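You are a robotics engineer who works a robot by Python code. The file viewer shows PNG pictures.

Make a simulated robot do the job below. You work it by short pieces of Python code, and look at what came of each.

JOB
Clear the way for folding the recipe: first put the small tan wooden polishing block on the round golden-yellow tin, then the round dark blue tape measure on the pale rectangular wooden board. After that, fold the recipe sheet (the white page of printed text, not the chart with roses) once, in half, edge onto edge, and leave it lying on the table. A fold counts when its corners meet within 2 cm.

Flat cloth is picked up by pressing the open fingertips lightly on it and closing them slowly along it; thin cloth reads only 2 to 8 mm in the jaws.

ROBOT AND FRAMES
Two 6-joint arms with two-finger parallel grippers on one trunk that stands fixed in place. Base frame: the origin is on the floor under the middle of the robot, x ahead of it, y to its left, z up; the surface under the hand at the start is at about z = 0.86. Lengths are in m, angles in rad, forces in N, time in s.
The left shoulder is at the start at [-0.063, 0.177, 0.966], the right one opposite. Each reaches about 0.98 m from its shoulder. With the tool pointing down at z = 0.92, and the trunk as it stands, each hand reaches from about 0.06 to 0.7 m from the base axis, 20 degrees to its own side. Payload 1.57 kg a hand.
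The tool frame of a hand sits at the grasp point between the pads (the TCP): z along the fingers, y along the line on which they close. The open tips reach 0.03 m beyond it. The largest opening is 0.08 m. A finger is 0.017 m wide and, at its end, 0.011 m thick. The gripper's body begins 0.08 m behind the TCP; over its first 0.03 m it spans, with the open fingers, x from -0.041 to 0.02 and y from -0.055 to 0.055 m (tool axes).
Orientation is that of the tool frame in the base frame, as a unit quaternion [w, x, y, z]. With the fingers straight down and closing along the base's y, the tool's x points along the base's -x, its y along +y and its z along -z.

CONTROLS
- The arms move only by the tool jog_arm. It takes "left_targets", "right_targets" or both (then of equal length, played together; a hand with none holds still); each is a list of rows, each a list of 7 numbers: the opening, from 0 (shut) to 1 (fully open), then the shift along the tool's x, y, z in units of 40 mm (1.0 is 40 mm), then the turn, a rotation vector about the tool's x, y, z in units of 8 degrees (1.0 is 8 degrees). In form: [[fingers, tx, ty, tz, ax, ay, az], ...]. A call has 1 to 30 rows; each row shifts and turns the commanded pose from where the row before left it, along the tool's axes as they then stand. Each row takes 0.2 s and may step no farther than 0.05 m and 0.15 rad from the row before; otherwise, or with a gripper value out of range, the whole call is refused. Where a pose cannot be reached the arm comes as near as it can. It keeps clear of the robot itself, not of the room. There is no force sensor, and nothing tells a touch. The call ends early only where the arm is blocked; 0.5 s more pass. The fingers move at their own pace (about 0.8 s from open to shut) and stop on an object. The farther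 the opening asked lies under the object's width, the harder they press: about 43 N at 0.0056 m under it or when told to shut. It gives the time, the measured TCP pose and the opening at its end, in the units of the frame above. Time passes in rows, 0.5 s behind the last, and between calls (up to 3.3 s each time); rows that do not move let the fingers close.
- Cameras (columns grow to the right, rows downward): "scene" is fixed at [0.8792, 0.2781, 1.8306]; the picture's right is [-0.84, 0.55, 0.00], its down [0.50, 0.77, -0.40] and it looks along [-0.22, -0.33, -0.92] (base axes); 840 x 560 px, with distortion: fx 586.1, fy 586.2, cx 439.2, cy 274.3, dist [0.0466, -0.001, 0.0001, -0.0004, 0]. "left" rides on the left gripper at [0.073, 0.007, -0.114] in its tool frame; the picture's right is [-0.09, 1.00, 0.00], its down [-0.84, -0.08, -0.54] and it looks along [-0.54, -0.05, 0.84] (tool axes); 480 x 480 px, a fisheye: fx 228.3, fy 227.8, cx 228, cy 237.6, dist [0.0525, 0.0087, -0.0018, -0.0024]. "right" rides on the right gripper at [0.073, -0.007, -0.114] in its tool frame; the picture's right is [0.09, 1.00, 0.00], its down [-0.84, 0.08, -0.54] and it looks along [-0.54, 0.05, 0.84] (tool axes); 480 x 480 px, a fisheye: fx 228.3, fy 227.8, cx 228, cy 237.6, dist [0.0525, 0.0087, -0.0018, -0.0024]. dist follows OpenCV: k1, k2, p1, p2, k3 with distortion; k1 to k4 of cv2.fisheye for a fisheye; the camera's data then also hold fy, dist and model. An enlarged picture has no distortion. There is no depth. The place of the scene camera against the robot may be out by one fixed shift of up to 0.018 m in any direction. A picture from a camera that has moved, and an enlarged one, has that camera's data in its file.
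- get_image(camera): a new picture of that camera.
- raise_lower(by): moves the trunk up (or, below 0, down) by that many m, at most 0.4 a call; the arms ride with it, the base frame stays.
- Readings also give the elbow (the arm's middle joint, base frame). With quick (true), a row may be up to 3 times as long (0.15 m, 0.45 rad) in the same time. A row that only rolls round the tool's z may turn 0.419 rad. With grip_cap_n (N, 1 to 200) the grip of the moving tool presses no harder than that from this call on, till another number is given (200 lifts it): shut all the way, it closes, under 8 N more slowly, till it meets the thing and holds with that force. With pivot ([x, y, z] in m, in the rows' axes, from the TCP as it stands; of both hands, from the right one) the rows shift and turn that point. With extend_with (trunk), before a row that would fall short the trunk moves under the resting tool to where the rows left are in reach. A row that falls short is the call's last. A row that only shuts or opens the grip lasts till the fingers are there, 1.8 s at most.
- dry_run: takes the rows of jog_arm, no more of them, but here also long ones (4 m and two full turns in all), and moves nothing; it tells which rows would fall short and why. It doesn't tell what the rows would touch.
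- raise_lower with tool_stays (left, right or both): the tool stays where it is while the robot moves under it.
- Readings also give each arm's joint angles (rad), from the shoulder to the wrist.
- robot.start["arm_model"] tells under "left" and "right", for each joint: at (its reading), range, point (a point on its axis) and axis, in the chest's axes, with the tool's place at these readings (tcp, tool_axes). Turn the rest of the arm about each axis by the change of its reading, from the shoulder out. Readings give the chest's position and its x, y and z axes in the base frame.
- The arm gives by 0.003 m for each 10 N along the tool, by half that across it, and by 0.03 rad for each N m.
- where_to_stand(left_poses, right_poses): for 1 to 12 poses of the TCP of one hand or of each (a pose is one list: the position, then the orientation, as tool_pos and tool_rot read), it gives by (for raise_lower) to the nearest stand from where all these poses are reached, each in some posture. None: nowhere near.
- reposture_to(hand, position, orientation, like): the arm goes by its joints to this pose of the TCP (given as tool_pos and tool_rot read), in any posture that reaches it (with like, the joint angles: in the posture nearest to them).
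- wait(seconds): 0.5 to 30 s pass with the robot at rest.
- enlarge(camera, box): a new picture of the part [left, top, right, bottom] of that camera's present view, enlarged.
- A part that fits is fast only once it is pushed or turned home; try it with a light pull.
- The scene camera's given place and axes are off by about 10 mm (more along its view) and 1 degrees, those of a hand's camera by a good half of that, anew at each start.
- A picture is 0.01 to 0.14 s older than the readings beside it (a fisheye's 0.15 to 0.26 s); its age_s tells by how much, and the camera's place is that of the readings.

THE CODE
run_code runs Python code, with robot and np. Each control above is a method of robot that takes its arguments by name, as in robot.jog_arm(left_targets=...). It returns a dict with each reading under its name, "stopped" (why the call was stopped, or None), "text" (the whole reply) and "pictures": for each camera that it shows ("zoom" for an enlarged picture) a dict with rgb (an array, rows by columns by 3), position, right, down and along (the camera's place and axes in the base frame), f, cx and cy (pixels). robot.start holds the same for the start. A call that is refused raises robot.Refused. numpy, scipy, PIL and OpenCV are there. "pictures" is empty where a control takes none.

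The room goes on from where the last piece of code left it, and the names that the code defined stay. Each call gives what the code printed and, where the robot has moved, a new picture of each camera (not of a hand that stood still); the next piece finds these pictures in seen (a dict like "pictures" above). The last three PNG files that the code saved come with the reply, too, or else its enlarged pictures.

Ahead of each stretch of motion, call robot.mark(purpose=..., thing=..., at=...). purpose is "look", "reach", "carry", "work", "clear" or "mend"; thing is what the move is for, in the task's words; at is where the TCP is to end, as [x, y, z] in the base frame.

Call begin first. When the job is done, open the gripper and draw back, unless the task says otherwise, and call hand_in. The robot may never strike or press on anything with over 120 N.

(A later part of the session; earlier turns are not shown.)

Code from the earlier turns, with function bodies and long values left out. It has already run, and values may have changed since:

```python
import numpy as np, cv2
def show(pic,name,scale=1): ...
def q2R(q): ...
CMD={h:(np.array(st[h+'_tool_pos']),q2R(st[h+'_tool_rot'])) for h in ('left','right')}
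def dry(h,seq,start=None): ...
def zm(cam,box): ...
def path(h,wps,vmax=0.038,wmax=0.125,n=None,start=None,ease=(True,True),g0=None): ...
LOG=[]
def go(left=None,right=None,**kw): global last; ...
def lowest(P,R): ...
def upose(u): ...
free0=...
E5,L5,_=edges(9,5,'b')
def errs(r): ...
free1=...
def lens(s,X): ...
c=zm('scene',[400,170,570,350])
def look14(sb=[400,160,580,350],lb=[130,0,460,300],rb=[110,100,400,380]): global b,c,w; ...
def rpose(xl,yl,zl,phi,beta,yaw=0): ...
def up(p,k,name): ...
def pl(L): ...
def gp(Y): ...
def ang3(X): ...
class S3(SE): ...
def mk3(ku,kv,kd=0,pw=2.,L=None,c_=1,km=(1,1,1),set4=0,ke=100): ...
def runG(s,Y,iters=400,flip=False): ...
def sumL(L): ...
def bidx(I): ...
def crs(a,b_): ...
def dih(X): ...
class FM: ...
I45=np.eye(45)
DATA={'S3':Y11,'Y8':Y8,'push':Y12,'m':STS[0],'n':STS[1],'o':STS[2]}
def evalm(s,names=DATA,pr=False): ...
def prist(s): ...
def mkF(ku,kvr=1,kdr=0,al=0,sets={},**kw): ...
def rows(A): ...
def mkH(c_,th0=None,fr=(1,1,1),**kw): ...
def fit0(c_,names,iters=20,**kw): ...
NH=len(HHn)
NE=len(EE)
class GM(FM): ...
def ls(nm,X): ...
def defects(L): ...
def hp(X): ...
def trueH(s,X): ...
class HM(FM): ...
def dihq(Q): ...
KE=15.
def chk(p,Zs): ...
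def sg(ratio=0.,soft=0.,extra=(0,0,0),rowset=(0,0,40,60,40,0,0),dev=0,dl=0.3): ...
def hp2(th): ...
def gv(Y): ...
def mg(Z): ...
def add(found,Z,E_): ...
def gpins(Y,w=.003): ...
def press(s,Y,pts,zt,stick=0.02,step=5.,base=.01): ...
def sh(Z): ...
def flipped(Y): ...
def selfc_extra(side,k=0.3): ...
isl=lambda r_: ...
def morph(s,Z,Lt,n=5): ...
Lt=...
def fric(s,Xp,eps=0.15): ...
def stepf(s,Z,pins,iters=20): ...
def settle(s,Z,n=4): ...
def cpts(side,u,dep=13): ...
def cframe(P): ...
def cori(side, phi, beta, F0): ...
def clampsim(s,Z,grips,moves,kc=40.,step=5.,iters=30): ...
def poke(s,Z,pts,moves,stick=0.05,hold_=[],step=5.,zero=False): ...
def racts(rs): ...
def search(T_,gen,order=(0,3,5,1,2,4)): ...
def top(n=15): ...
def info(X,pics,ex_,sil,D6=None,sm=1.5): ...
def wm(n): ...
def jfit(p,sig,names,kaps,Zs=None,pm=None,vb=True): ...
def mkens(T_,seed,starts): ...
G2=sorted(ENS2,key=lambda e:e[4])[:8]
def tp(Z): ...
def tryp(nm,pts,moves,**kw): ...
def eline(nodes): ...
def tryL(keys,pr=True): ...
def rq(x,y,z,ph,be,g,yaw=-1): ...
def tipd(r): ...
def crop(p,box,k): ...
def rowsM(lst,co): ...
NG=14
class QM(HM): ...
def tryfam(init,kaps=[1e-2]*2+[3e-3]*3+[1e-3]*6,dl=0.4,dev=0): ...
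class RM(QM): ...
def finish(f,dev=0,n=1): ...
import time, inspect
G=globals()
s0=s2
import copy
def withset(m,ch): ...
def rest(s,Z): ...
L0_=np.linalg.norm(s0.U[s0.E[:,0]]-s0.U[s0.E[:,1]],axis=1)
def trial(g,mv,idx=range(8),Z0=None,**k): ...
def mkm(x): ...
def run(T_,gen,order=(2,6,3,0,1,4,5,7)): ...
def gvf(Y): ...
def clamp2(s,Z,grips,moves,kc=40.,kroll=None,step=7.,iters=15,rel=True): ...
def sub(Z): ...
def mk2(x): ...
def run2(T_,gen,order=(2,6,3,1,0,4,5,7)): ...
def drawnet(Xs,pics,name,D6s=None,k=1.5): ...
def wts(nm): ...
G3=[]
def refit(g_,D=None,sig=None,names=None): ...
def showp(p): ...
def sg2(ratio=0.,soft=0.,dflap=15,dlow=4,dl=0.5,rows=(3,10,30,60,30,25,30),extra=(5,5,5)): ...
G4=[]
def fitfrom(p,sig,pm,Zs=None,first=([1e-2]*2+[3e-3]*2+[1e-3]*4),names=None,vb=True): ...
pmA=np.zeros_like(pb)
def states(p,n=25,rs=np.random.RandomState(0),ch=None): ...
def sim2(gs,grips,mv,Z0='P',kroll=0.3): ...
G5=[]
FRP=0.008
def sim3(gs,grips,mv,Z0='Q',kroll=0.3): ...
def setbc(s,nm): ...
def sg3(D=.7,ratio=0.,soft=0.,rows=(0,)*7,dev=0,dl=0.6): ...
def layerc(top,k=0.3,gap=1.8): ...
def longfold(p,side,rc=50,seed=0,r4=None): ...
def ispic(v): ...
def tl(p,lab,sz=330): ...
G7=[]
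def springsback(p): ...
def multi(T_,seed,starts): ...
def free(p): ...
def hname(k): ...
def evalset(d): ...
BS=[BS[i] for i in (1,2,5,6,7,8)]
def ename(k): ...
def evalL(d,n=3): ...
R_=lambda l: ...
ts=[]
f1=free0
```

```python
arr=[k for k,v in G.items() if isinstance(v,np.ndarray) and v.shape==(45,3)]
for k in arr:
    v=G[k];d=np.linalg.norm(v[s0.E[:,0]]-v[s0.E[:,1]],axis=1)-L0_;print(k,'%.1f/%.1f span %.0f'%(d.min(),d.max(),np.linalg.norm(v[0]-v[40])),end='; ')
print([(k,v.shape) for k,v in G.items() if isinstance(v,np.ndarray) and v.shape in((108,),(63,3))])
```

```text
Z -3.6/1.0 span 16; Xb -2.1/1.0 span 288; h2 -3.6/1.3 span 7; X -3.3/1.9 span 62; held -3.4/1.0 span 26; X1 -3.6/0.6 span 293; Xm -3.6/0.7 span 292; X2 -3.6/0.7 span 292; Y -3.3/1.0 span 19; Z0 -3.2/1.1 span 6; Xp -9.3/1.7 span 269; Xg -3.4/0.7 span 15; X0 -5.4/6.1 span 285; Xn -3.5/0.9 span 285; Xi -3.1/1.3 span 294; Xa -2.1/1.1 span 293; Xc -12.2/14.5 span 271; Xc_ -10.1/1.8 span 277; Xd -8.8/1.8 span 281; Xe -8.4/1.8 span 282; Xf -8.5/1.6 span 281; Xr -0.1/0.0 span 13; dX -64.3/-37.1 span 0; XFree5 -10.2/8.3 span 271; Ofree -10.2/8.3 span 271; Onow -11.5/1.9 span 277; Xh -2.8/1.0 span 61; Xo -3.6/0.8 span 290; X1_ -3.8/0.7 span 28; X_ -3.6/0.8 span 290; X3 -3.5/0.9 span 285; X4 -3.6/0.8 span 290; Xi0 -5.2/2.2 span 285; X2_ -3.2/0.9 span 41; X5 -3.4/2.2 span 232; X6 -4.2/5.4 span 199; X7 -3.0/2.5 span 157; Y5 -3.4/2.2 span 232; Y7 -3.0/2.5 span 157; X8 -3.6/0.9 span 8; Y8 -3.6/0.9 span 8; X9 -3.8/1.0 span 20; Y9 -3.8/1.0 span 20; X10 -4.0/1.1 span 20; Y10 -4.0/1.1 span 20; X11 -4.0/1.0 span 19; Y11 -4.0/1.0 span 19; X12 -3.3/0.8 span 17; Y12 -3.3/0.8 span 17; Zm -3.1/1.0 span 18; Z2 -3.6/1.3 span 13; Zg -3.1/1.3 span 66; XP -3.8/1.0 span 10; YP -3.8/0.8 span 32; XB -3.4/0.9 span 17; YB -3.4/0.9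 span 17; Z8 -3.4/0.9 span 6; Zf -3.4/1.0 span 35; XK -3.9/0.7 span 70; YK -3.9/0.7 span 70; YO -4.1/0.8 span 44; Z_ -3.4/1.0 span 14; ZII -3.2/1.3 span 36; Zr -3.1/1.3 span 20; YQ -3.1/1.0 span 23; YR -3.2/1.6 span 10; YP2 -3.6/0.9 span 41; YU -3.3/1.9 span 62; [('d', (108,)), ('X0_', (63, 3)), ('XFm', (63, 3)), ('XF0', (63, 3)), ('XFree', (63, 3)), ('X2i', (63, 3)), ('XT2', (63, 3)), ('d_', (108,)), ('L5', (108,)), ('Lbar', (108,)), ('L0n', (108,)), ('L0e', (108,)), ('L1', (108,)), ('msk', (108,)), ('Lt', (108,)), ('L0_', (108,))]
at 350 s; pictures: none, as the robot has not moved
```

```python
def showL(L):
    d_=L-L0_;A_r=np.zeros((9,4));A_c=np.zeros((8,5));A_d=np.zeros((8,4))
    for (i,j),x in zip(np.sort(s0.E,1),d_):
        if j-i==1: A_r[i//5,i%5]=x
        elif j-i==5: A_c[i//5,i%5]=x
        else: A_d[i//5,min(i%5,j%5)]=x
    for i in range(8): print('v%d lat'%i,A_r[i].round(1),' lon',A_c[i].round(1),' diag',A_d[i].round(1))
    print('v8 lat',A_r[8].round(1))
for k in ['Xp','Xe','Xf','Onow','Xa']:
    print(k);showL(lens(s0,G[k]))
print('L5');showL(L5);print('Lt');showL(Lt)
```

```text
Xp
v0 lat [-0.3 -0.2 -0.5  0.2]  lon [ 0.4  0.   0.3 -0.6 -0.1]  diag [-0.7 -0.5 -0.2  0.2]
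v1 lat [-0.4 -0.4 -0.5 -0.3]  lon [ 0.1  0.6  0.5 -0.1 -0. ]  diag [-0.5 -0.5 -0.5 -0.2]
v2 lat [-0.1  0.8 -0.7  0.5]  lon [-0.1 -2.  -0.7 -0.5 -0.3]  diag [-0.1 -1.2 -1.5 -0.3]
v3 lat [-0.3 -0.  -0.7 -0.2]  lon [ 0.7 -0.3 -0.5  0.1 -0.5]  diag [-1.6  0.2 -0.8 -0.9]
v4 lat [-2.5  0.1 -0.4 -0.5]  lon [-0.7 -3.8 -2.   0.3 -0.2]  diag [-0.1 -1.4 -1.3 -0.1]
v5 lat [ 1.7  0.  -1.   0.8]  lon [-1.8 -9.3 -0.5  0.4  0.4]  diag [-1.3 -3.3 -0.4  0. ]
v6 lat [ 1.5 -0.1 -0.  -0.9]  lon [ 1.   1.1 -0.3 -0.4  0.3]  diag [ 1.7 -0.3 -0.1 -0.7]
v7 lat [ 0.5  0.1 -0.2 -0.1]  lon [-1.2 -0.3 -1.5 -0.4 -0.6]  diag [-0.8 -1.7 -0.5 -0.5]
v8 lat [-1.  -1.  -0.1 -0.6]
Xe
v0 lat [ 0.  -0.4 -0.5 -0.1]  lon [-0.2 -0.2  0.4 -0.3  0. ]  diag [-0.6 -0.4  0.2  0.1]
v1 lat [-0.5 -0.4 -0.7 -0.1]  lon [-0.2  0.7  0.5  0.2 -0.1]  diag [-0.6 -0.5 -0.4 -0.1]
v2 lat [-0.2  0.7 -0.7  0.5]  lon [-0.1 -1.8 -0.3 -0.3 -0.7]  diag [ 0.1 -1.1 -1.4 -0.4]
v3 lat [-0.7 -0.3 -0.7 -0.2]  lon [ 0.8 -0.2 -0.5  0.5  1.4]  diag [-1.8 -0.1 -0.8 -0.1]
v4 lat [-2.7  0.  -0.7  0.6]  lon [-0.4  1.1 -2.1 -0.8  1.8]  diag [-1.3  0.5 -2.2 -1.1]
v5 lat [-0.9  0.  -1.1 -2.7]  lon [ 0.2 -8.4 -0.4  0.8 -3.4]  diag [-2.1 -3.3 -1.5 -2.9]
v6 lat [ 0.3 -1.4 -2.1  0.8]  lon [ 0.3  1.1  0.8  0.5 -0.8]  diag [ 1.7 -3.2  0.7  0.3]
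v7 lat [ 0.3 -0.9  0.5 -0.9]  lon [-0.9  0.  -1.   0.5 -0.3]  diag [ 0.1 -0.9  0.4 -0.2]
v8 lat [-0.6  0.1 -0.1  0.6]
Xf
v0 lat [-0.8 -0.4 -0.3 -0. ]  lon [ 0.1 -0.1  0.4 -0.2 -0.7]  diag [-0.6 -0.5  0.2  0.1]
v1 lat [-0.6 -0.3 -0.7  0.1]  lon [-0.2  0.7  0.5  0.1  0.2]  diag [-0.7 -0.5 -0.5  0.1]
v2 lat [-0.1  0.6 -0.7  0.2]  lon [-0.  -1.8 -0.3 -0.3 -1.1]  diag [ 0.1 -1.1 -1.4 -0.5]
v3 lat [-1.  -0.2 -0.8  0. ]  lon [ 0.9 -0.1 -0.4  0.3  0.1]  diag [-2.   0.  -0.8  0.1]
v4 lat [-2.9 -0.1 -0.4  0.2]  lon [-0.6  1.2 -2.2 -0.5  0.2]  diag [-1.6  0.6 -2.3 -0.1]
v5 lat [-1.2  0.3 -1.6 -0.8]  lon [ 0.3 -8.5 -0.1  0.6 -0.4]  diag [-2.2 -3.2 -1.7 -0.2]
v6 lat [ 0.2 -1.6 -1.8 -0.2]  lon [-0.1  1.2  0.8  0.9 -0.5]  diag [ 1.6 -3.2  0.9  0.1]
v7 lat [ 0.3 -1.   0.3 -0.3]  lon [-1.3  0.3 -1.6  0.1  0.8]  diag [ 0.3 -0.7  0.2  0.2]
v8 lat [-0.2  0.1 -0.9 -0.8]
Onow
v0 lat [-0.4 -0.5 -0.3 -0.1]  lon [-0.4 -0.2 -0.  -0.6  0.1]  diag [-0.5 -0.6 -0.2  0.1]
v1 lat [-0.4 -0.3 -0.6 -0.1]  lon [-0.2  0.2  0.4  0.  -0.3]  diag [-0.4 -0.4 -0.4 -0.3]
v2 lat [-0.4  0.3 -0.6  0.3]  lon [-0.3 -0.2 -0.2 -0.2  0. ]  diag [-0.8 -0.4 -0.6 -0.2]
v3 lat [-0.4 -0.2 -0.4 -0.1]  lon [-0.3 -1.6 -0.6  0.2 -0.1]  diag [-0.6 -0.9 -0.6 -0.5]
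v4 lat [-0.1 -0.7 -0.1  0. ]  lon [-1.8  0.6 -2.3 -0.3  0.1]  diag [-1.   0.3 -1.5 -0.6]
v5 lat [-2.   0.1 -1.  -0.7]  lon [  1.8 -11.5  -1.3   1.5  -1.9]  diag [-1.4 -4.9 -1.7  0.1]
v6 lat [ 0.6 -1.8 -1.7  0.5]  lon [-0.9  0.8  0.  -0.8 -1.1]  diag [ 1.9 -3.1  0.2  1.5]
v7 lat [ 1.7 -0.7 -0.1  0.6]  lon [-1.2 -0.1 -0.9 -1.5 -1.2]  diag [ 0.2 -1.   0.3  0.4]
v8 lat [-0.2 -0.6  0.2  0.3]
Xa
v0 lat [ 0.  -0.3 -0.6 -0.2]  lon [-0.6 -0.1 -0.3 -0.3 -0.5]  diag [-0.3 -0.4 -0.5 -0.5]
v1 lat [-0.1 -0.4 -1.   0.2]  lon [-0.1 -0.2 -0.1 -0.1 -0.2]  diag [-0.2  0.1 -0.5 -0.3]
v2 lat [-0.7 -0.2 -0.5 -0.2]  lon [ 0.1 -0.3 -0.2 -0.3 -0.1]  diag [-0.6 -0.4 -0.4 -0.6]
v3 lat [-0.6 -0.5 -0.6  0. ]  lon [-0.9 -1.4 -0.5  0.1 -0.2]  diag [-0.8 -1.   0.  -0.4]
v4 lat [-0.9 -0.9  0.1 -0.1]  lon [-1.6 -0.4 -1.8 -0.3  0. ]  diag [-1.9 -1.5 -0.4  0.9]
v5 lat [-1.8 -1.5 -1.  -0.2]  lon [-0.4 -0.6  1.1  0.6 -0.1]  diag [-1.2 -0.3 -0.2  0.8]
v6 lat [-2.1 -1.4 -1.2  0.3]  lon [-0.2  0.3  0.5 -0.6 -0.8]  diag [-0.3 -0.6 -0.6 -0.2]
v7 lat [-1.2 -0.8 -0.3 -0.3]  lon [-0.1 -0.  -0.4 -0.4 -0.9]  diag [ 0.5 -0.4 -0.1 -0.2]
v8 lat [ 0.   0.1 -0.2 -0.7]
L5
v0 lat [0. 0. 0. 0.]  lon [0. 0. 0. 0. 0.]  diag [0. 0. 0. 0.]
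v1 lat [0. 0. 0. 0.]  lon [0. 0. 0. 0. 0.]  diag [0. 0. 0. 0.]
v2 lat [0. 0. 0. 0.]  lon [0. 0. 0. 0. 0.]  diag [0. 0. 0. 0.]
v3 lat [0. 0. 0. 0.]  lon [0. 0. 0. 0. 0.]  diag [0. 0. 0. 0.]
v4 lat [0. 0. 0. 0.]  lon [0. 0. 0. 0. 0.]  diag [0. 0. 0. 0.]
v5 lat [0. 0. 0. 0.]  lon [0. 0. 0. 0. 0.]  diag [0. 0. 0. 0.]
v6 lat [0. 0. 0. 0.]  lon [0. 0. 0. 0. 0.]  diag [0. 0. 0. 0.]
v7 lat [0. 0. 0. 0.]  lon [0. 0. 0. 0. 0.]  diag [0. 0. 0. 0.]
v8 lat [0. 0. 0. 0.]
Lt
v0 lat [ 0.  -0.4 -0.7 -0.1]  lon [-0.4 -0.2 -0.3 -0.3 -0.2]  diag [-0.4 -0.6 -0.5 -0.2]
v1 lat [-0.2 -0.4 -0.9  0.2]  lon [-0.  -0.3 -0.1 -0.2 -0.3]  diag [-0.3 -0.3 -0.7 -0.5]
v2 lat [-0.5 -0.1 -0.6 -0.1]  lon [ 0.  -0.3 -0.3 -0.3 -0.1]  diag [-0.3 -0.5 -0.6 -0.6]
v3 lat [-0.3 -0.4 -0.6  0.1]  lon [-0.6 -1.4 -0.6  0.3 -0.2]  diag [-0.5 -0.9 -0.3 -0.3]
v4 lat [-0.6 -0.7 -0.  -0. ]  lon [-1.3 -0.5 -2.3  0.  -0.1]  diag [-1.5 -1.3 -1.2  0.1]
v5 lat [-0.2 -0.2 -0.2 -0.2]  lon [-0.1 -0.4  0.4  0.8  0. ]  diag [-1.3 -2.5 -1.3 -0. ]
v6 lat [-0.2 -0.2 -0.2 -0.1]  lon [-0.2  0.   0.1 -0.3 -0.3]  diag [-0.8 -3.6  0.1  0.1]
v7 lat [-0.2 -0.2  0.3 -0.1]  lon [ 0.1  0.1 -0.4 -0.3 -0.4]  diag [ 0.1 -0.7  0.2  0.3]
v8 lat [-0.2  0.2  0.1 -0.3]
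at 350 s; pictures: none, as the robot has not moved
```

```python
t0=time.time()
EN={ename(k):k for k in range(NE)}
def dose(spec,doses):
    out=[]
    for s,Z in BS:
        s2_=copy.copy(s);Z2=Z;row=[];prev=0
        for d in doses:
            for a in np.linspace(prev,d,3)[1:]:
                s2_.L=s.L.copy()
                for k,f_ in spec.items(): s2_.L[EN[k]]-=a*f_
                Z2=rest(s2_,Z2)
            prev=d;row.append(np.r_[gv(Z2)]-np.r_[gv(Z)]+[16,4,3,26,12,10])
        out.append(row)
    return np.array(out)
for spec in [{'lon(4,4)':1},{'lon(5,4)':1},{'lon(6,4)':1},{'lon(4,3)':1},{'lon(4,3)':1,'diag(4,3)':.35},{'lon(4,3)':1,'diag(4,2)':.35},{'lon(5,3)':1,'diag(5,3)':.35},{'lon(4,3)':1,'lon(4,4)':1,'diag(4,3)':.55},{'lon(4,2)':1},{'lon(5,1)':1,'diag(5,1)':.35},{'lat(8,1)':1},{'lat(8,2)':1},{'lat(0,3)':1}]:
    o=dose(spec,(2,4,7,10));m=np.maximum(np.linalg.norm(o[...,:3],axis=2),np.linalg.norm(o[...,3:],axis=2));print(spec)
    for j,d in enumerate((2,4,7,10)): print('    ',d,np.median(o[:,j],0).round(0),m[:,j].round(0))
print(time.time()-t0)
```

```text
{'lon(4,4)': 1}
     2 [21.  4.  3. 31. 11. 12.] [34. 32. 68. 46. 36. 33.]
     4 [23.  4.  3. 33. 11. 15.] [37. 36. 69. 54. 38. 34.]
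     7 [22.  3.  3. 31.  9. 21.] [48. 39. 69. 58. 39. 34.]
     10 [23.  2.  4. 30.  8. 24.] [51. 41. 69. 59. 38. 34.]
{'lon(5,4)': 1}
     2 [18.  4.  3. 27. 11. 11.] [32. 33. 68. 39. 30. 29.]
     4 [18.  4.  3. 27. 11. 15.] [35. 34. 68. 41. 29. 28.]
     7 [19.  4.  3. 27. 10. 16.] [39. 34. 69. 43. 27. 27.]
     10 [20.  4.  3. 25. 10. 19.] [41. 34. 69. 44. 26. 27.]
{'lon(6,4)': 1}
     2 [17.  4.  3. 25. 12. 10.] [30. 30. 68. 33. 28. 29.]
     4 [18.  4.  3. 25. 12. 10.] [30. 30. 68. 33. 27. 27.]
     7 [18.  4.  3. 23. 12. 14.] [30. 29. 68. 34. 26. 27.]
     10 [18.  4.  3. 20. 13. 18.] [32. 29. 68. 36. 27. 28.]
{'lon(4,3)': 1}
     2 [ 7.  1.  4. 13. 10. 11.] [18. 13. 19. 33. 35. 23.]
     4 [ 4. -1.  6.  7.  9. 12.] [13. 14. 16. 30. 29. 19.]
     7 [ 1. -1.  9.  3.  9. 11.] [21. 15. 16. 27. 25. 15.]
     10 [-1. -1. 10. -0.  9. 13.] [21. 18. 17. 33. 23. 14.]
{'lon(4,3)': 1, 'diag(4,3)': 0.35}
     2 [ 6.  1.  4. 12.  9. 11.] [18. 13. 20. 32. 28. 21.]
     4 [ 2. -1.  6.  7.  7. 12.] [12. 13. 18. 29. 31. 19.]
     7 [-6. -2. 11. -0.  5. 13.] [24. 21. 19. 50. 35. 15.]
     10 [-9. -4. 11. -5.  4. 19.] [26. 33. 21. 50. 43. 17.]
{'lon(4,3)': 1, 'diag(4,2)': 0.35}
     2 [ 8.  2.  3. 18.  9. 10.] [21. 26. 18. 26. 28. 25.]
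     4 [3. 2. 4. 9. 7. 9.] [16. 14. 15. 21. 28. 21.]
     7 [3. 2. 4. 9. 7. 9.] [14. 14. 15. 18. 28. 20.]
     10 [ 4.  4.  4. 11.  8.  9.] [14. 14. 18. 18. 29. 23.]
{'lon(5,3)': 1, 'diag(5,3)': 0.35}
     2 [ 4.  4.  7. 13. 10.  9.] [19. 18. 27. 21. 28. 27.]
     4 [-5.  4. 17.  5.  9. 10.] [20. 26. 25. 23. 32. 21.]
     7 [-4.  5. 20. -1.  9. 12.] [18. 24. 33. 27. 42. 21.]
     10 [-10.   5.  24.  -7.  10.  20.] [26. 34. 44. 36. 51. 24.]
{'lon(4,3)': 1, 'lon(4,4)': 1, 'diag(4,3)': 0.55}
     2 [ 6.  2.  3. 15.  9. 11.] [22. 14. 22. 19. 36. 23.]
     4 [ 3. -1.  5. 10.  7. 14.] [15. 15. 18. 29. 30. 20.]
     7 [ 2. -4.  6.  3.  5. 14.] [15. 19. 16. 28. 25. 14.]
     10 [-3. -8. 10. -6.  2. 18.] [29. 29. 17. 42. 23. 12.]
{'lon(4,2)': 1}
     2 [ 8.  4.  2. 21. 14. 17.] [61. 32. 29. 38. 46. 33.]
     4 [ 3.  5.  2. 21. 17. 21.] [63. 34. 38. 31. 49. 36.]
     7 [ 1.  6.  1. 22. 20. 23.] [62. 40. 48. 35. 54. 39.]
     10 [-1. 11.  8. 28. 24. 19.] [58. 43. 57. 40. 59. 43.]
{'lon(5,1)': 1, 'diag(5,1)': 0.35}
     2 [18.  7.  6. 30. 13.  7.] [41. 32. 70. 45. 35. 31.]
     4 [15. 10.  7. 32. 14.  8.] [39. 35. 68. 47. 37. 34.]
     7 [12. 10.  9. 35. 16. 11.] [33. 32. 63. 50. 42. 39.]
     10 [14. 11.  6. 30. 19. 15.] [38. 38. 55. 38. 59. 43.]
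{'lat(8,1)': 1}
     2 [16.  4.  3. 26. 13.  7.] [31. 32. 30. 37. 30. 30.]
     4 [16.  4.  3. 26. 14.  9.] [31. 32. 31. 42. 30. 31.]
     7 [16.  4.  3. 27. 16. 12.] [33. 33. 34. 44. 32. 33.]
     10 [16.  3.  9. 27. 18. 16.] [34. 35. 36. 47. 34. 35.]
{'lat(8,2)': 1}
     2 [17.  4.  3. 28. 14.  9.] [33. 32. 68. 35. 30. 31.]
     4 [18.  4.  3. 29. 16. 11.] [35. 34. 68. 38. 31. 32.]
     7 [18.  4.  3. 29. 19. 16.] [40. 38. 68. 44. 35. 36.]
     10 [18.  4.  3. 28. 23. 23.] [45. 42. 69. 50. 41. 41.]
{'lat(0,3)': 1}
     2 [ 8.  4.  3. 17. 10. 13.] [27. 31. 22. 32. 39. 26.]
     4 [ 7.  5.  3. 16.  9. 13.] [30. 33. 21. 37. 35. 24.]
     7 [ 6.  5.  2. 15.  6. 11.] [35. 31. 19. 72. 35. 20.]
     10 [ 6.  6.  1. 15.  3. 11.] [39. 28. 19. 80. 35. 18.]
5.739590644836426
at 350 s; pictures: none, as the robot has not moved
```

```python
NT=['S3','Y8','push','m','n','o','pr','S3b','O','P','P2'];G8=[]
def freecheck(p):
    s=free(p);ZS=rest(s,DATA['S3b']);ZY=rest(s,DATA['Y8']);return ZS,ZY
def multi2(T_,seed,starts):
    global KE,FRP
    rs=np.random.RandomState(seed);t0=time.time()
    while time.time()-t0<T_:
        st=starts[rs.randint(len(starts))].copy();k=rs.randint(4);KE=[15.,40.][rs.randint(2)];FRP=0.002
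        sig=[sg2(0.4,0.4,dflap=15,dlow=5,extra=(0,0,0)),sg2(0.5,0,dflap=15,dlow=5,extra=(0,0,0)),sg2(0,0,dflap=20,dlow=6,extra=(0,0,0)),sg2(0.3,0.3,dflap=12,dlow=4,dl=0.7,extra=(0,0,0))][k]
        pm=pmA.copy();pm[3]=[0.8,0.1,1.,0.5][k];pm[10]=np.radians(55);pm[NG:]+=0.3*sig[NG:]*rs.randn(NH+NE);st=0.7*st+0.3*pm
        g_=fitfrom(st,sig,pm,first=[3e-2]*2+[1e-2]*3+[3e-3]*3+[1e-3]*6,names=NT,vb=False);p=g_[0];ZS,ZY=freecheck(p);G8.append(g_+(KE,ZS,ZY))
        print(k,KE,round(g_[4]),round(g_[5]),'D %.1f'%np.exp(p[0]),np.exp(p[1:3]).round(1),p[3].round(1),np.degrees(p[8:14]).round(0),'S:',np.r_[gv(ZS)].round(0),'Y:',np.r_[gv(ZY)].round(0))
    KE=15.
STARTS=[g_[0] for g_ in G2+G5[3:5]+[G3[9],G4[2],G3[1],G7[0],G7[8],G7[11]]]
multi2(270,2,STARTS)
```

```text
3 40.0 2441 71 D 3.9 [0.8 1.9] 1.1 [ 18.  15.  49.   6.   1. -54.] S: [ 2.  2.  5. 11. 11. 32.] Y: [ 1. -0.  4. 12. 10. 41.]
2 40.0 1366 86 D 5.9 [1. 1.] 1.0 [  8.  19.  35.   4.  -0. -56.] S: [26. 13. 10. 46. 17. 13.] Y: [ 4. -0.  2. 19. 11. 35.]
1 15.0 2247 54 D 3.0 [1.1 2.2] 0.1 [ 21.  18.  59.  10.   7. -36.] S: [ 5.  4.  2. 18. 14. 31.] Y: [ 3.  0.  2. 17. 11. 40.]
3 40.0 809 105 D 7.0 [0.9 1.9] 1.1 [  4.  11.  45. -28.   0. -49.] S: [19.  4. 11. 29. 13. 18.] Y: [ 2.  2.  5. 16. 11. 37.]
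2 15.0 1242 62 D 5.2 [1. 1.] 1.0 [ 12.  24.  51.  11.  -2. -34.] S: [ 1.  4. -4. 14. 11. 18.] Y: [ 1.  4.  2. 15. 13. 22.]
2 15.0 1204 66 D 5.4 [1. 1.] 1.0 [ 10.  20.  51.   9.  -0. -40.] S: [14. 10.  2. 32. 15. 11.] Y: [ 1.  4.  2. 16. 15. 41.]
2 40.0 941 101 D 8.0 [1. 1.] 1.0 [  3.  16.  34. -10. -10. -52.] S: [16.  5.  9. 29. 15. 23.] Y: [20.  6.  8. 33. 15. 18.]
2 40.0 1493 79 D 6.5 [1. 1.] 1.0 [  9.  16.  47.  -4.  -5. -51.] S: [16.  9.  2. 35. 19. 12.] Y: [19.  9.  2. 38. 19.  9.]
0 40.0 1301 63 D 4.6 [1.2 1.8] 1.3 [ 16.  21.  50.  -0.  -2. -44.] S: [32. 11. 12. 50. 16.  8.] Y: [ 2.  0.  3. 14. 10. 44.]
0 15.0 1029 67 D 5.5 [1.6 1.8] 1.4 [ 13.  21.  63. -13.   2. -47.] S: [ 4.  1. 11. 13. 12. 46.] Y: [ 4.  1. 11. 13. 12. 46.]
2 15.0 1045 87 D 5.4 [1. 1.] 1.0 [  8.  19.  47.  -1.  -1. -47.] S: [19. 10.  2. 37. 14. 11.] Y: [ 2.  2.  2. 15. 13. 49.]
3 40.0 1537 67 D 6.1 [0.8 2. ] 1.1 [  6.  14.  45.  -7.  -3. -34.] S: [30.  6.  1. 40. 13. 10.] Y: [ 4.  1.  4. 17. 11. 43.]
3 40.0 1055 79 D 6.4 [0.9 1.9] 1.2 [  8.  13.  47. -16.  -7. -59.] S: [33.  8.  8. 45. 12.  9.] Y: [ 9.  1.  5. 23. 12. 42.]
3 15.0 1042 92 D 5.7 [1.3 1.7] 1.5 [ 13.  24.  57.  -7.  -2. -36.] S: [26.  7. 13. 35. 13.  8.] Y: [ 4.  1. 11. 14. 11. 42.]
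3 15.0 1028 107 D 5.4 [0.9 1.9] 1.4 [ 12.  20.  57.  -8.  -5. -47.] S: [33.  6. 15. 40. 11. 11.] Y: [ 3.  1.  9. 13. 11. 45.]
3 15.0 741 81 D 5.0 [0.8 1.8] 1.2 [ 13.  20.  56. -15.  -2. -54.] S: [ 3.  1.  5. 12. 10. 40.] Y: [ 0. -0.  3. 10. 10. 46.]
1 15.0 2028 66 D 3.4 [1.1 3.3] 0.1 [ 10.  13.  49. -13.   7. -64.] S: [31.  5.  2. 39. 11. 11.] Y: [12.  0.  2. 18. 10. 28.]
2 40.0 1869 67 D 4.8 [1. 1.] 1.0 [ 16.  21.  50.  10.   0. -42.] S: [10.  6.  1. 27. 17. 42.] Y: [ 3.  1.  1. 19. 14. 46.]
0 15.0 1073 76 D 7.1 [1.7 1.6] 1.3 [  5.  13.  52. -15.  -7. -55.] S: [ 3.  2.  7. 13. 13. 44.] Y: [ 3.  2.  7. 13. 13. 44.]
3 40.0 847 93 D 6.2 [1.  1.9] 1.1 [  4.  11.  40.  -5. -16. -63.] S: [20.  5.  9. 32. 14. 19.] Y: [ 3.  2.  5. 17. 13. 40.]
2 40.0 1535 76 D 5.2 [1. 1.] 1.0 [ 10.  18.  42.  -5.  -7. -45.] S: [16. 10.  2. 36. 20. 13.] Y: [ 3. -2.  1. 10. 12. 51.]
1 40.0 1134 86 D 3.8 [2.3 3.1] 0.1 [ -2.  -3.  33. -22.  41.  -7.] S: [16.  2.  1. 25. 11. 17.] Y: [ 4. -0.  2. 16. 11. 42.]
at 350 s; pictures: none, as the robot has not moved
```

```python
multi2(270,3,STARTS+[g_[0] for g_ in sorted(G8,key=lambda g_:g_[4])[:6]]*2)
```

```text
0 40.0 978 85 D 8.2 [1.3 1.9] 1.3 [  3.  10.  42. -26.  -7. -38.] S: [41.  2.  6. 45. 10.  6.] Y: [ 0.  1.  8. 11. 12. 41.]
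3 40.0 1184 100 D 4.5 [1.3 2.1] 1.3 [ 18.  24.  53.   2.  10. -53.] S: [36.  9. 13. 50. 14.  7.] Y: [ 5.  0. 11. 14. 12. 46.]
3 40.0 2509 59 D 4.4 [1.1 2. ] 1.1 [ 16.  15.  46.  -6.  -5. -44.] S: [35. 12.  9. 54. 18.  8.] Y: [ 3.  1.  2. 15. 11. 42.]
2 15.0 1480 112 D 7.4 [1. 1.] 1.0 [  3.  17.  35.  -8. -11. -40.] S: [16.  6.  2. 30. 12. 13.] Y: [ 6.  2.  2. 22. 13. 42.]
2 15.0 1810 84 D 6.2 [1. 1.] 1.0 [  7.  18.  40.   2.  -7. -48.] S: [ 3.  2.  2. 15. 13. 44.] Y: [26. 10.  1. 43. 15. 14.]
0 40.0 1322 64 D 5.1 [0.8 1.8] 1.1 [ 13.  16.  40.  -4.  -5. -53.] S: [35. 10. 10. 53. 15.  7.] Y: [ 3. -0.  4. 15. 10. 38.]
2 40.0 1708 67 D 5.3 [1. 1.] 1.0 [ 12.  22.  49.   1.  -0. -38.] S: [10.  8.  2. 29. 16. 29.] Y: [ 3. -0.  1. 18. 12. 37.]
3 40.0 1686 95 D 4.1 [1.  2.2] 1.0 [ 15.  15.  46.  -9.   4. -54.] S: [ 4.  0.  4. 11. 10. 29.] Y: [-13.   5.  17.  -2.   7.  10.]
0 15.0 1254 100 D 6.6 [2.3 1.6] 1.2 [  3.  13.  46. -16.  -8. -54.] S: [35.  8. 12. 47. 11.  8.] Y: [ 3.  2.  5. 14. 12. 41.]
0 40.0 960 81 D 5.9 [1.1 1.6] 1.3 [  9.  18.  56. -12.  -4. -63.] S: [ 6.  2.  7. 16. 11. 35.] Y: [ 2.  1.  6. 11. 11. 45.]
2 15.0 1762 83 D 6.0 [1. 1.] 1.0 [  8.  20.  40.  -3.   0. -45.] S: [11.  4.  2. 25. 13. 33.] Y: [14.  5.  2. 29. 13. 28.]
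0 40.0 1360 46 D 4.5 [0.9 1.8] 1.3 [ 19.  20.  55.  -1.  -4. -49.] S: [21.  6. 11. 32. 14. 18.] Y: [ 2.  0.  6. 15. 11. 43.]
3 40.0 943 100 D 7.5 [1.5 1.8] 1.1 [  2.   5.  36. -19.  -7. -46.] S: [ 8.  3.  3. 23. 14. 34.] Y: [-0.  1.  2. 14. 12. 47.]
0 15.0 687 107 D 8.3 [2.5 1.6] 1.5 [  4.  12.  55. -32.  -6. -44.] S: [70. -7. 14. 65.  1. 13.] Y: [-11.   6.   6.  12.  16.  46.]
1 15.0 3026 57 D 3.2 [0.8 2.7] 0.1 [ 12.   9.  47.   7.   5. -71.] S: [14.  4.  2. 28. 13. 29.] Y: [-25.   1.  18. -22.   5.   8.]
3 15.0 1096 108 D 4.9 [1.7 1.8] 1.3 [ 17.  26.  53.  -9.  -3. -56.] S: [32.  8. 16. 45. 13.  9.] Y: [ 5.  1.  9. 15. 12. 47.]
0 40.0 1388 59 D 6.9 [1.  2.3] 1.2 [  5.  12.  44. -13.  -9. -43.] S: [23.  4.  5. 34. 12. 15.] Y: [ 3.  1.  4. 15. 10. 40.]
3 15.0 1613 76 D 5.6 [1.  1.8] 1.3 [  8.  16.  48. -11.   5. -31.] S: [40.  7. 13. 50. 13. 10.] Y: [-12.   7.  20.  -0.  11.  10.]
2 40.0 1245 79 D 6.3 [1. 1.] 1.0 [  6.  16.  44.  -2.  -6. -50.] S: [18.  9.  2. 36. 16. 18.] Y: [10. -0.  2. 25. 12. 44.]
at 350 s; pictures: none, as the robot has not moved
```

```python
t0=time.time();MUT=0.3;MUP=0.3
tS=np.array([16,4,3,26,12,10.]);SEL=[]
for g_ in G8:
    e=np.abs(np.r_[gv(g_[7])]-tS).max()
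    if e<13 and g_[4]<1600: KE=g_[6];SEL.append((free(g_[0]),g_[7]))
KE=15.
SEL+= [BS[i] for i in (0,1,3,4,5)]
print(len(SEL),[sh(Z) for s,Z in SEL])
def boxsim(s,Z,spec,d,j=3):
    s=copy.copy(s);s.L=s.L.copy();e1=Z[j]-Z[15+j];e1[2]=0;e1/=np.linalg.norm(e1);o=Z[15+j].copy();o[2]=3;ez_=np.array([0,0,1.]);ids=[15+j,20+j,25+j,30+j];P0=Z[ids].copy()
    tg=np.array([o,o+37*ez_,o+37*ez_+37*e1,o+37*e1+2*ez_]);K=[[1,0,0],[1,.05,.3],[1,0,.3],[.3,0,.3]]
    for a in np.linspace(0,1,8)[1:]: Z=stepf(s,Z,[(I45[i],p,k) for i,p,k in zip(ids,P0+a*(tg-P0),K)])
    L0=s.L.copy()
    for a in (.33,.66,1):
        for k,f_ in spec.items(): s.L[EN[k]]=L0[EN[k]]-a*d*f_
        t2=tg.copy();t2[2:]-=a*d*e1;Z=stepf(s,Z,[(I45[i],p,k) for i,p,k in zip(ids,t2,K)])
    held=Z
    for f_ in (.3,.1,.03,.01,.003): Z=stepf(s,Z,[(I45[i],p,np.array(k)*f_) for i,p,k in zip(ids,t2,K)])
    return settle(s,Z),held
def rep_(spec,d,j=3):
    o=np.array([np.r_[gv(boxsim(s,Z,spec,d,j)[0])] for s,Z in SEL]);m=np.maximum(np.linalg.norm(o[:,:3],axis=1),np.linalg.norm(o[:,3:],axis=1));pl=np.maximum(np.linalg.norm(o[:,:2],axis=1),np.linalg.norm(o[:,3:5],axis=1))
    print(spec,d,np.median(o,0).round(0),'3D',m.round(0),'pass %d plan %d'%((m<20).sum(),(pl<20).sum()));return o
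rep_({'lon(4,3)':1},0)
for spec in ({'lon(4,3)':1},{'lon(4,3)':1,'diag(4,2)':.3},{'lon(4,3)':1,'diag(4,2)':.2,'diag(4,3)':.2}):
    for d in (3,6,10): rep_(spec,d)
print(time.time()-t0)
```

```text
18 ['22/36', '17/37', '19/40', '18/42', '22/41', '30/38', '23/39', '19/43', '16/32', '17/35', '24/39', '24/39', '20/43', '21/38', '17/38', '19/34', '18/33', '16/33']
{'lon(4,3)': 1} 0 [11.  6.  6. 28. 12. 14.] 3D [36. 18. 40. 42. 27. 35. 30. 41. 18. 33. 33. 24. 20. 34. 20. 33. 32. 32.] pass 4 plan 5
{'lon(4,3)': 1} 3 [ 8.  4.  8. 20. 11. 11.] 3D [28. 18. 30. 32. 24. 24. 28. 41. 17. 24. 25. 21. 21. 26. 17. 37. 24. 26.] pass 3 plan 6
{'lon(4,3)': 1} 6 [ 1.  2.  8.  7.  9. 13.] 3D [26. 15. 27. 28. 36. 37. 19. 39. 14. 13. 19. 18. 13. 24. 16. 35. 13. 21.] pass 9 plan 14
{'lon(4,3)': 1} 10 [-5.  2.  8.  4. 10. 16.] 3D [27. 11. 39. 25. 40. 34. 19. 37. 19. 19. 16. 19. 14. 23. 14. 32. 14. 16.] pass 10 plan 17
{'lon(4,3)': 1, 'diag(4,2)': 0.3} 3 [10.  4.  7. 23. 11. 11.] 3D [29. 18. 31. 32. 25. 28. 34. 40. 25. 26. 29. 30. 21. 27. 17. 36. 26. 28.] pass 2 plan 4
{'lon(4,3)': 1, 'diag(4,2)': 0.3} 6 [ 8.  4.  7. 19. 11. 12.] 3D [30. 18. 30. 29. 21. 26. 30. 39. 17. 21. 27. 25. 20. 25. 16. 34. 23. 25.] pass 3 plan 7
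{'lon(4,3)': 1, 'diag(4,2)': 0.3} 10 [ 6.  4.  7. 18. 11. 13.] 3D [33. 17. 30. 28. 18. 40. 28. 38. 19. 18. 25. 27. 18. 25. 15. 32. 21. 23.] pass 6 plan 9
{'lon(4,3)': 1, 'diag(4,2)': 0.2, 'diag(4,3)': 0.2} 3 [ 8.  3.  8. 21. 11. 11.] 3D [29. 18. 31. 32. 24. 24. 29. 41. 17. 24. 25. 22. 21. 27. 18. 37. 23. 26.] pass 3 plan 6
{'lon(4,3)': 1, 'diag(4,2)': 0.2, 'diag(4,3)': 0.2} 6 [ 2.  2.  5. 10.  9. 11.] 3D [28. 14. 28. 28. 13. 41. 21. 40. 13. 16. 19. 20. 13. 26. 16. 35. 13. 21.] pass 8 plan 14
{'lon(4,3)': 1, 'diag(4,2)': 0.2, 'diag(4,3)': 0.2} 10 [-5.  1.  5.  4.  9. 18.] 3D [30. 11. 42. 26. 44. 41. 21. 39. 16. 41. 17. 22. 15. 27. 15. 33. 14. 16.] pass 7 plan 16
53.02556228637695
at 350 s; pictures: none, as the robot has not moved
```

```python
ul5=(-96,-12.5,35,-5,20,10);ur5=(-90,-178.5,32,-5,23,-1)
sl=path('left',[(*upose((-124,-11.5,38,-9,19,10)),0.0),(*upose(ul5),0.0)],n=8,g0=0.0);sr=path('right',[(*rpose(-118,-179.5,35,-8,21,-1),0.0),(*rpose(*ur5),0.0)],n=8,g0=0.0)
print(dry('left',sl)['text'],dry('right',sr)['text'],[round(lowest(p,R)*1000) for p,R,g in sl],[round(lowest(p,R)*1000) for p,R,g in sr])
print([round(np.linalg.norm((a[0]+0.02*a[1][:,2])-(b_[0]+0.02*b_[1][:,2]))*1000,1) for a,b_ in zip([CMD['left']]+sl,[CMD['right']]+sr)])
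```

```text
every row is in reach every row is in reach [870, 872, 873, 875, 877, 878, 878, 878] [870, 871, 874, 876, 879, 881, 881, 882]
[np.float64(193.3), np.float64(192.8), np.float64(191.7), np.float64(190.2), np.float64(188.6), np.float64(186.6), np.float64(185.4), np.float64(184.9), np.float64(184.7)]
at 350 s; pictures: scene
```

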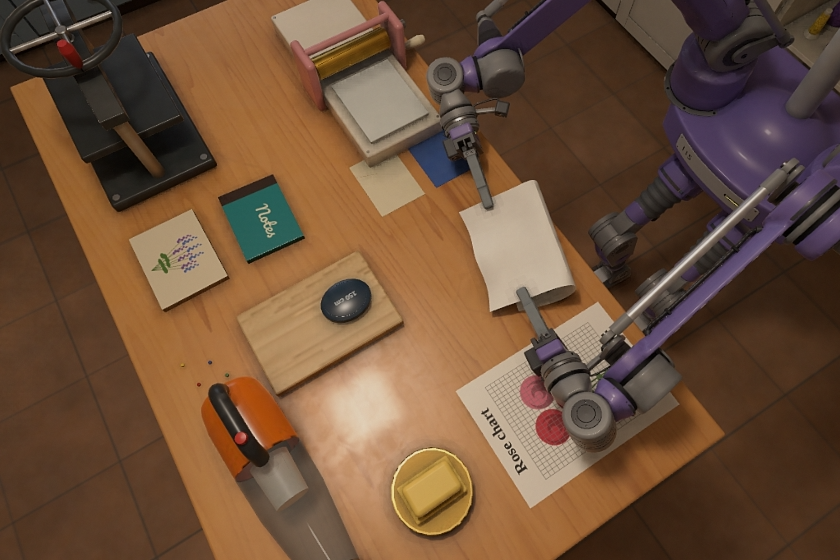

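```python
ul5=(-96,-11.5,35,3,20,10);ur5=(-90,-179.5,32,3,23,-1)
sl=path('left',[(*upose((-123,-11,37,-4,19,10)),0.0),(*upose(ul5),0.0)],n=8,g0=0.0);sr=path('right',[(*rpose(-117,-180,34,-3,21,-1),0.0),(*rpose(*ur5),0.0)],n=8,g0=0.0)
assert 'every' in dry('left',sl)['text'] and 'every' in dry('right',sr)['text']
robot.mark(purpose='mend',thing='recipe sheet',at=[float(v) for v in rpose(*ur5)[0]])
r=go(left=sl,right=sr);errs(r)
look14(sb=[390,160,580,350],lb=[100,40,400,340],rb=[80,30,400,350])
```

```text
left [0.6 0.1 0.9] err mm [0.4 0.3 0.2] rot deg [ 0.2 -0.2 -0. ] w 0.0014
right [ 0.5 -0.2  0.9] err mm [1.1 0.6 0.2] rot deg [ 0.   0.1 -0.1] w 0.0016
stopped: None clock 351.8 chest [-0.0921, -0.0008, 0.9697]
left [0.4 0.3 0.2] [ 3.4 -4.4 -0.2] 0.0014
right [1.1 0.6 0.2] [ 0.5  2.3 -1. ] 0.0016
at 352 s; pictures: scene, right, left, w.png
```

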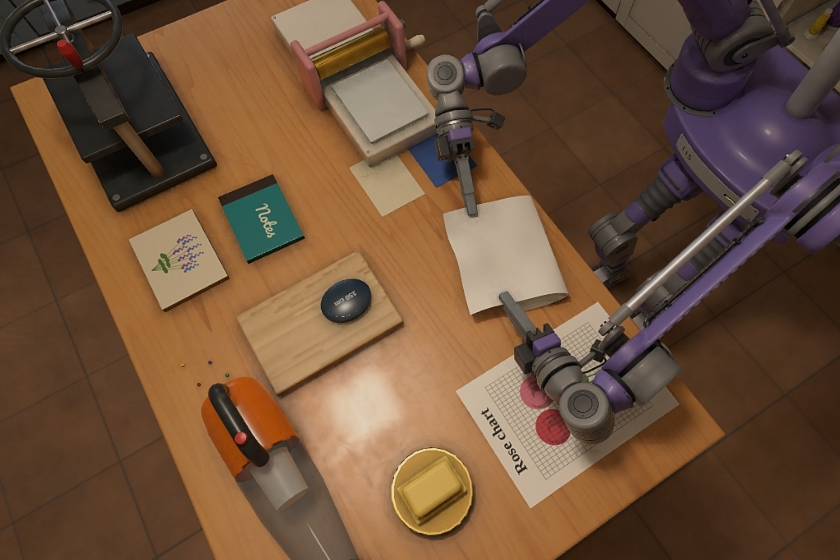

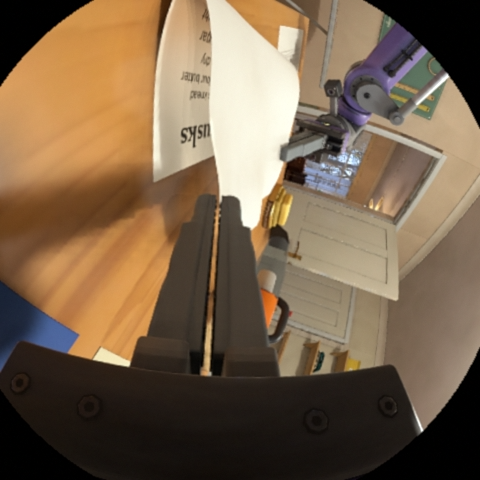

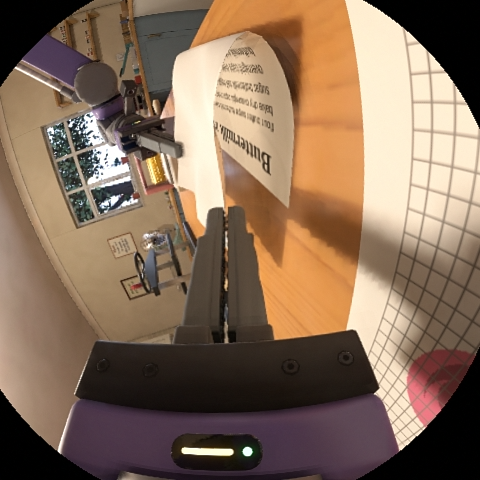

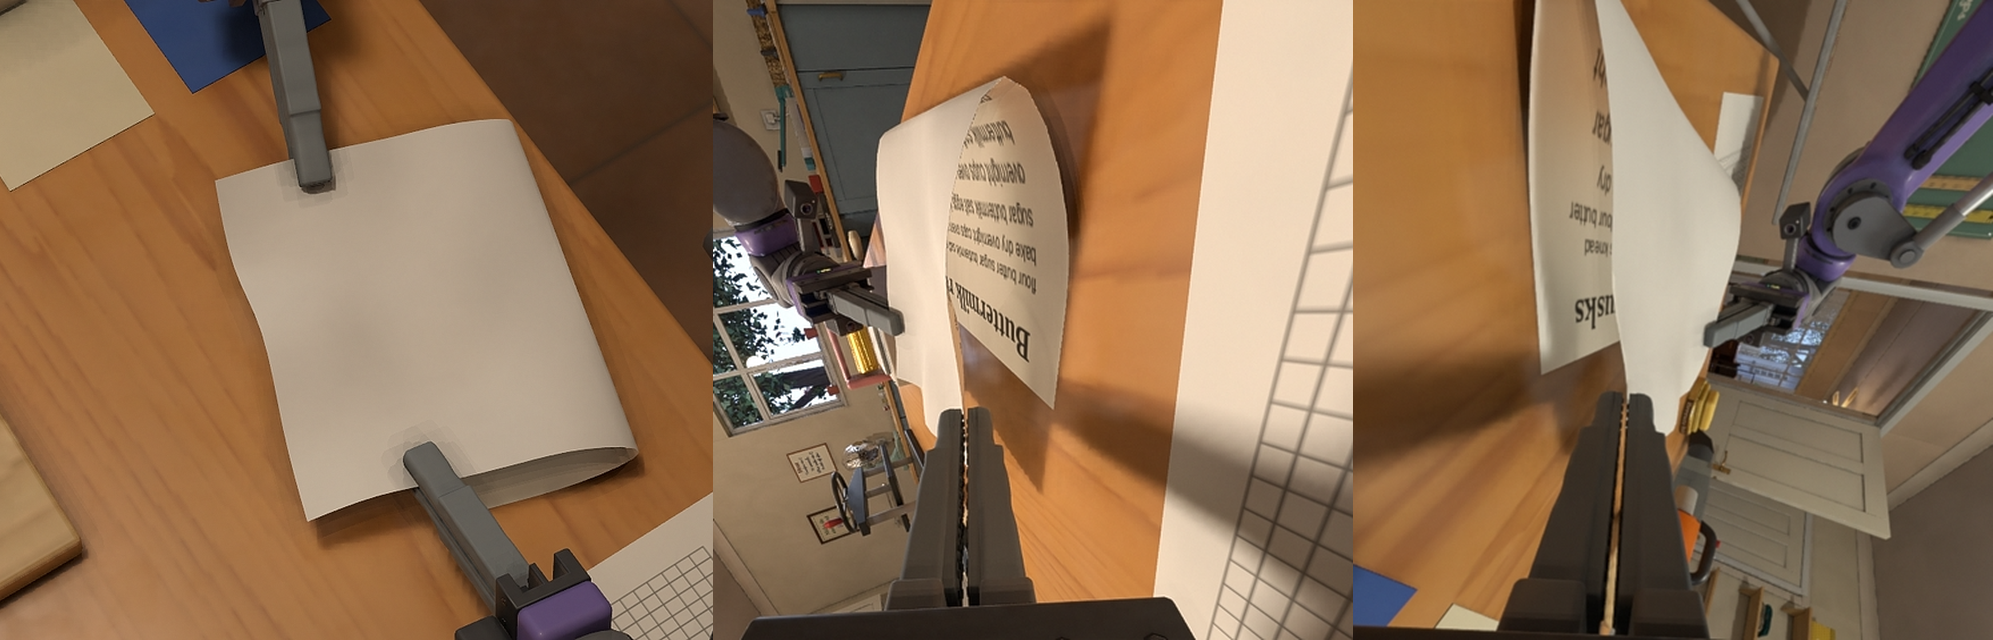

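```python
w=zm('left',[150,0,400,250]);b=zm('right',[100,0,340,240])
up(c,1.5,'c.png');show(np.hstack([w['rgb'],b['rgb']]),'l.png',2)
```

```text
at 352 s; pictures: c.png, l.png
```

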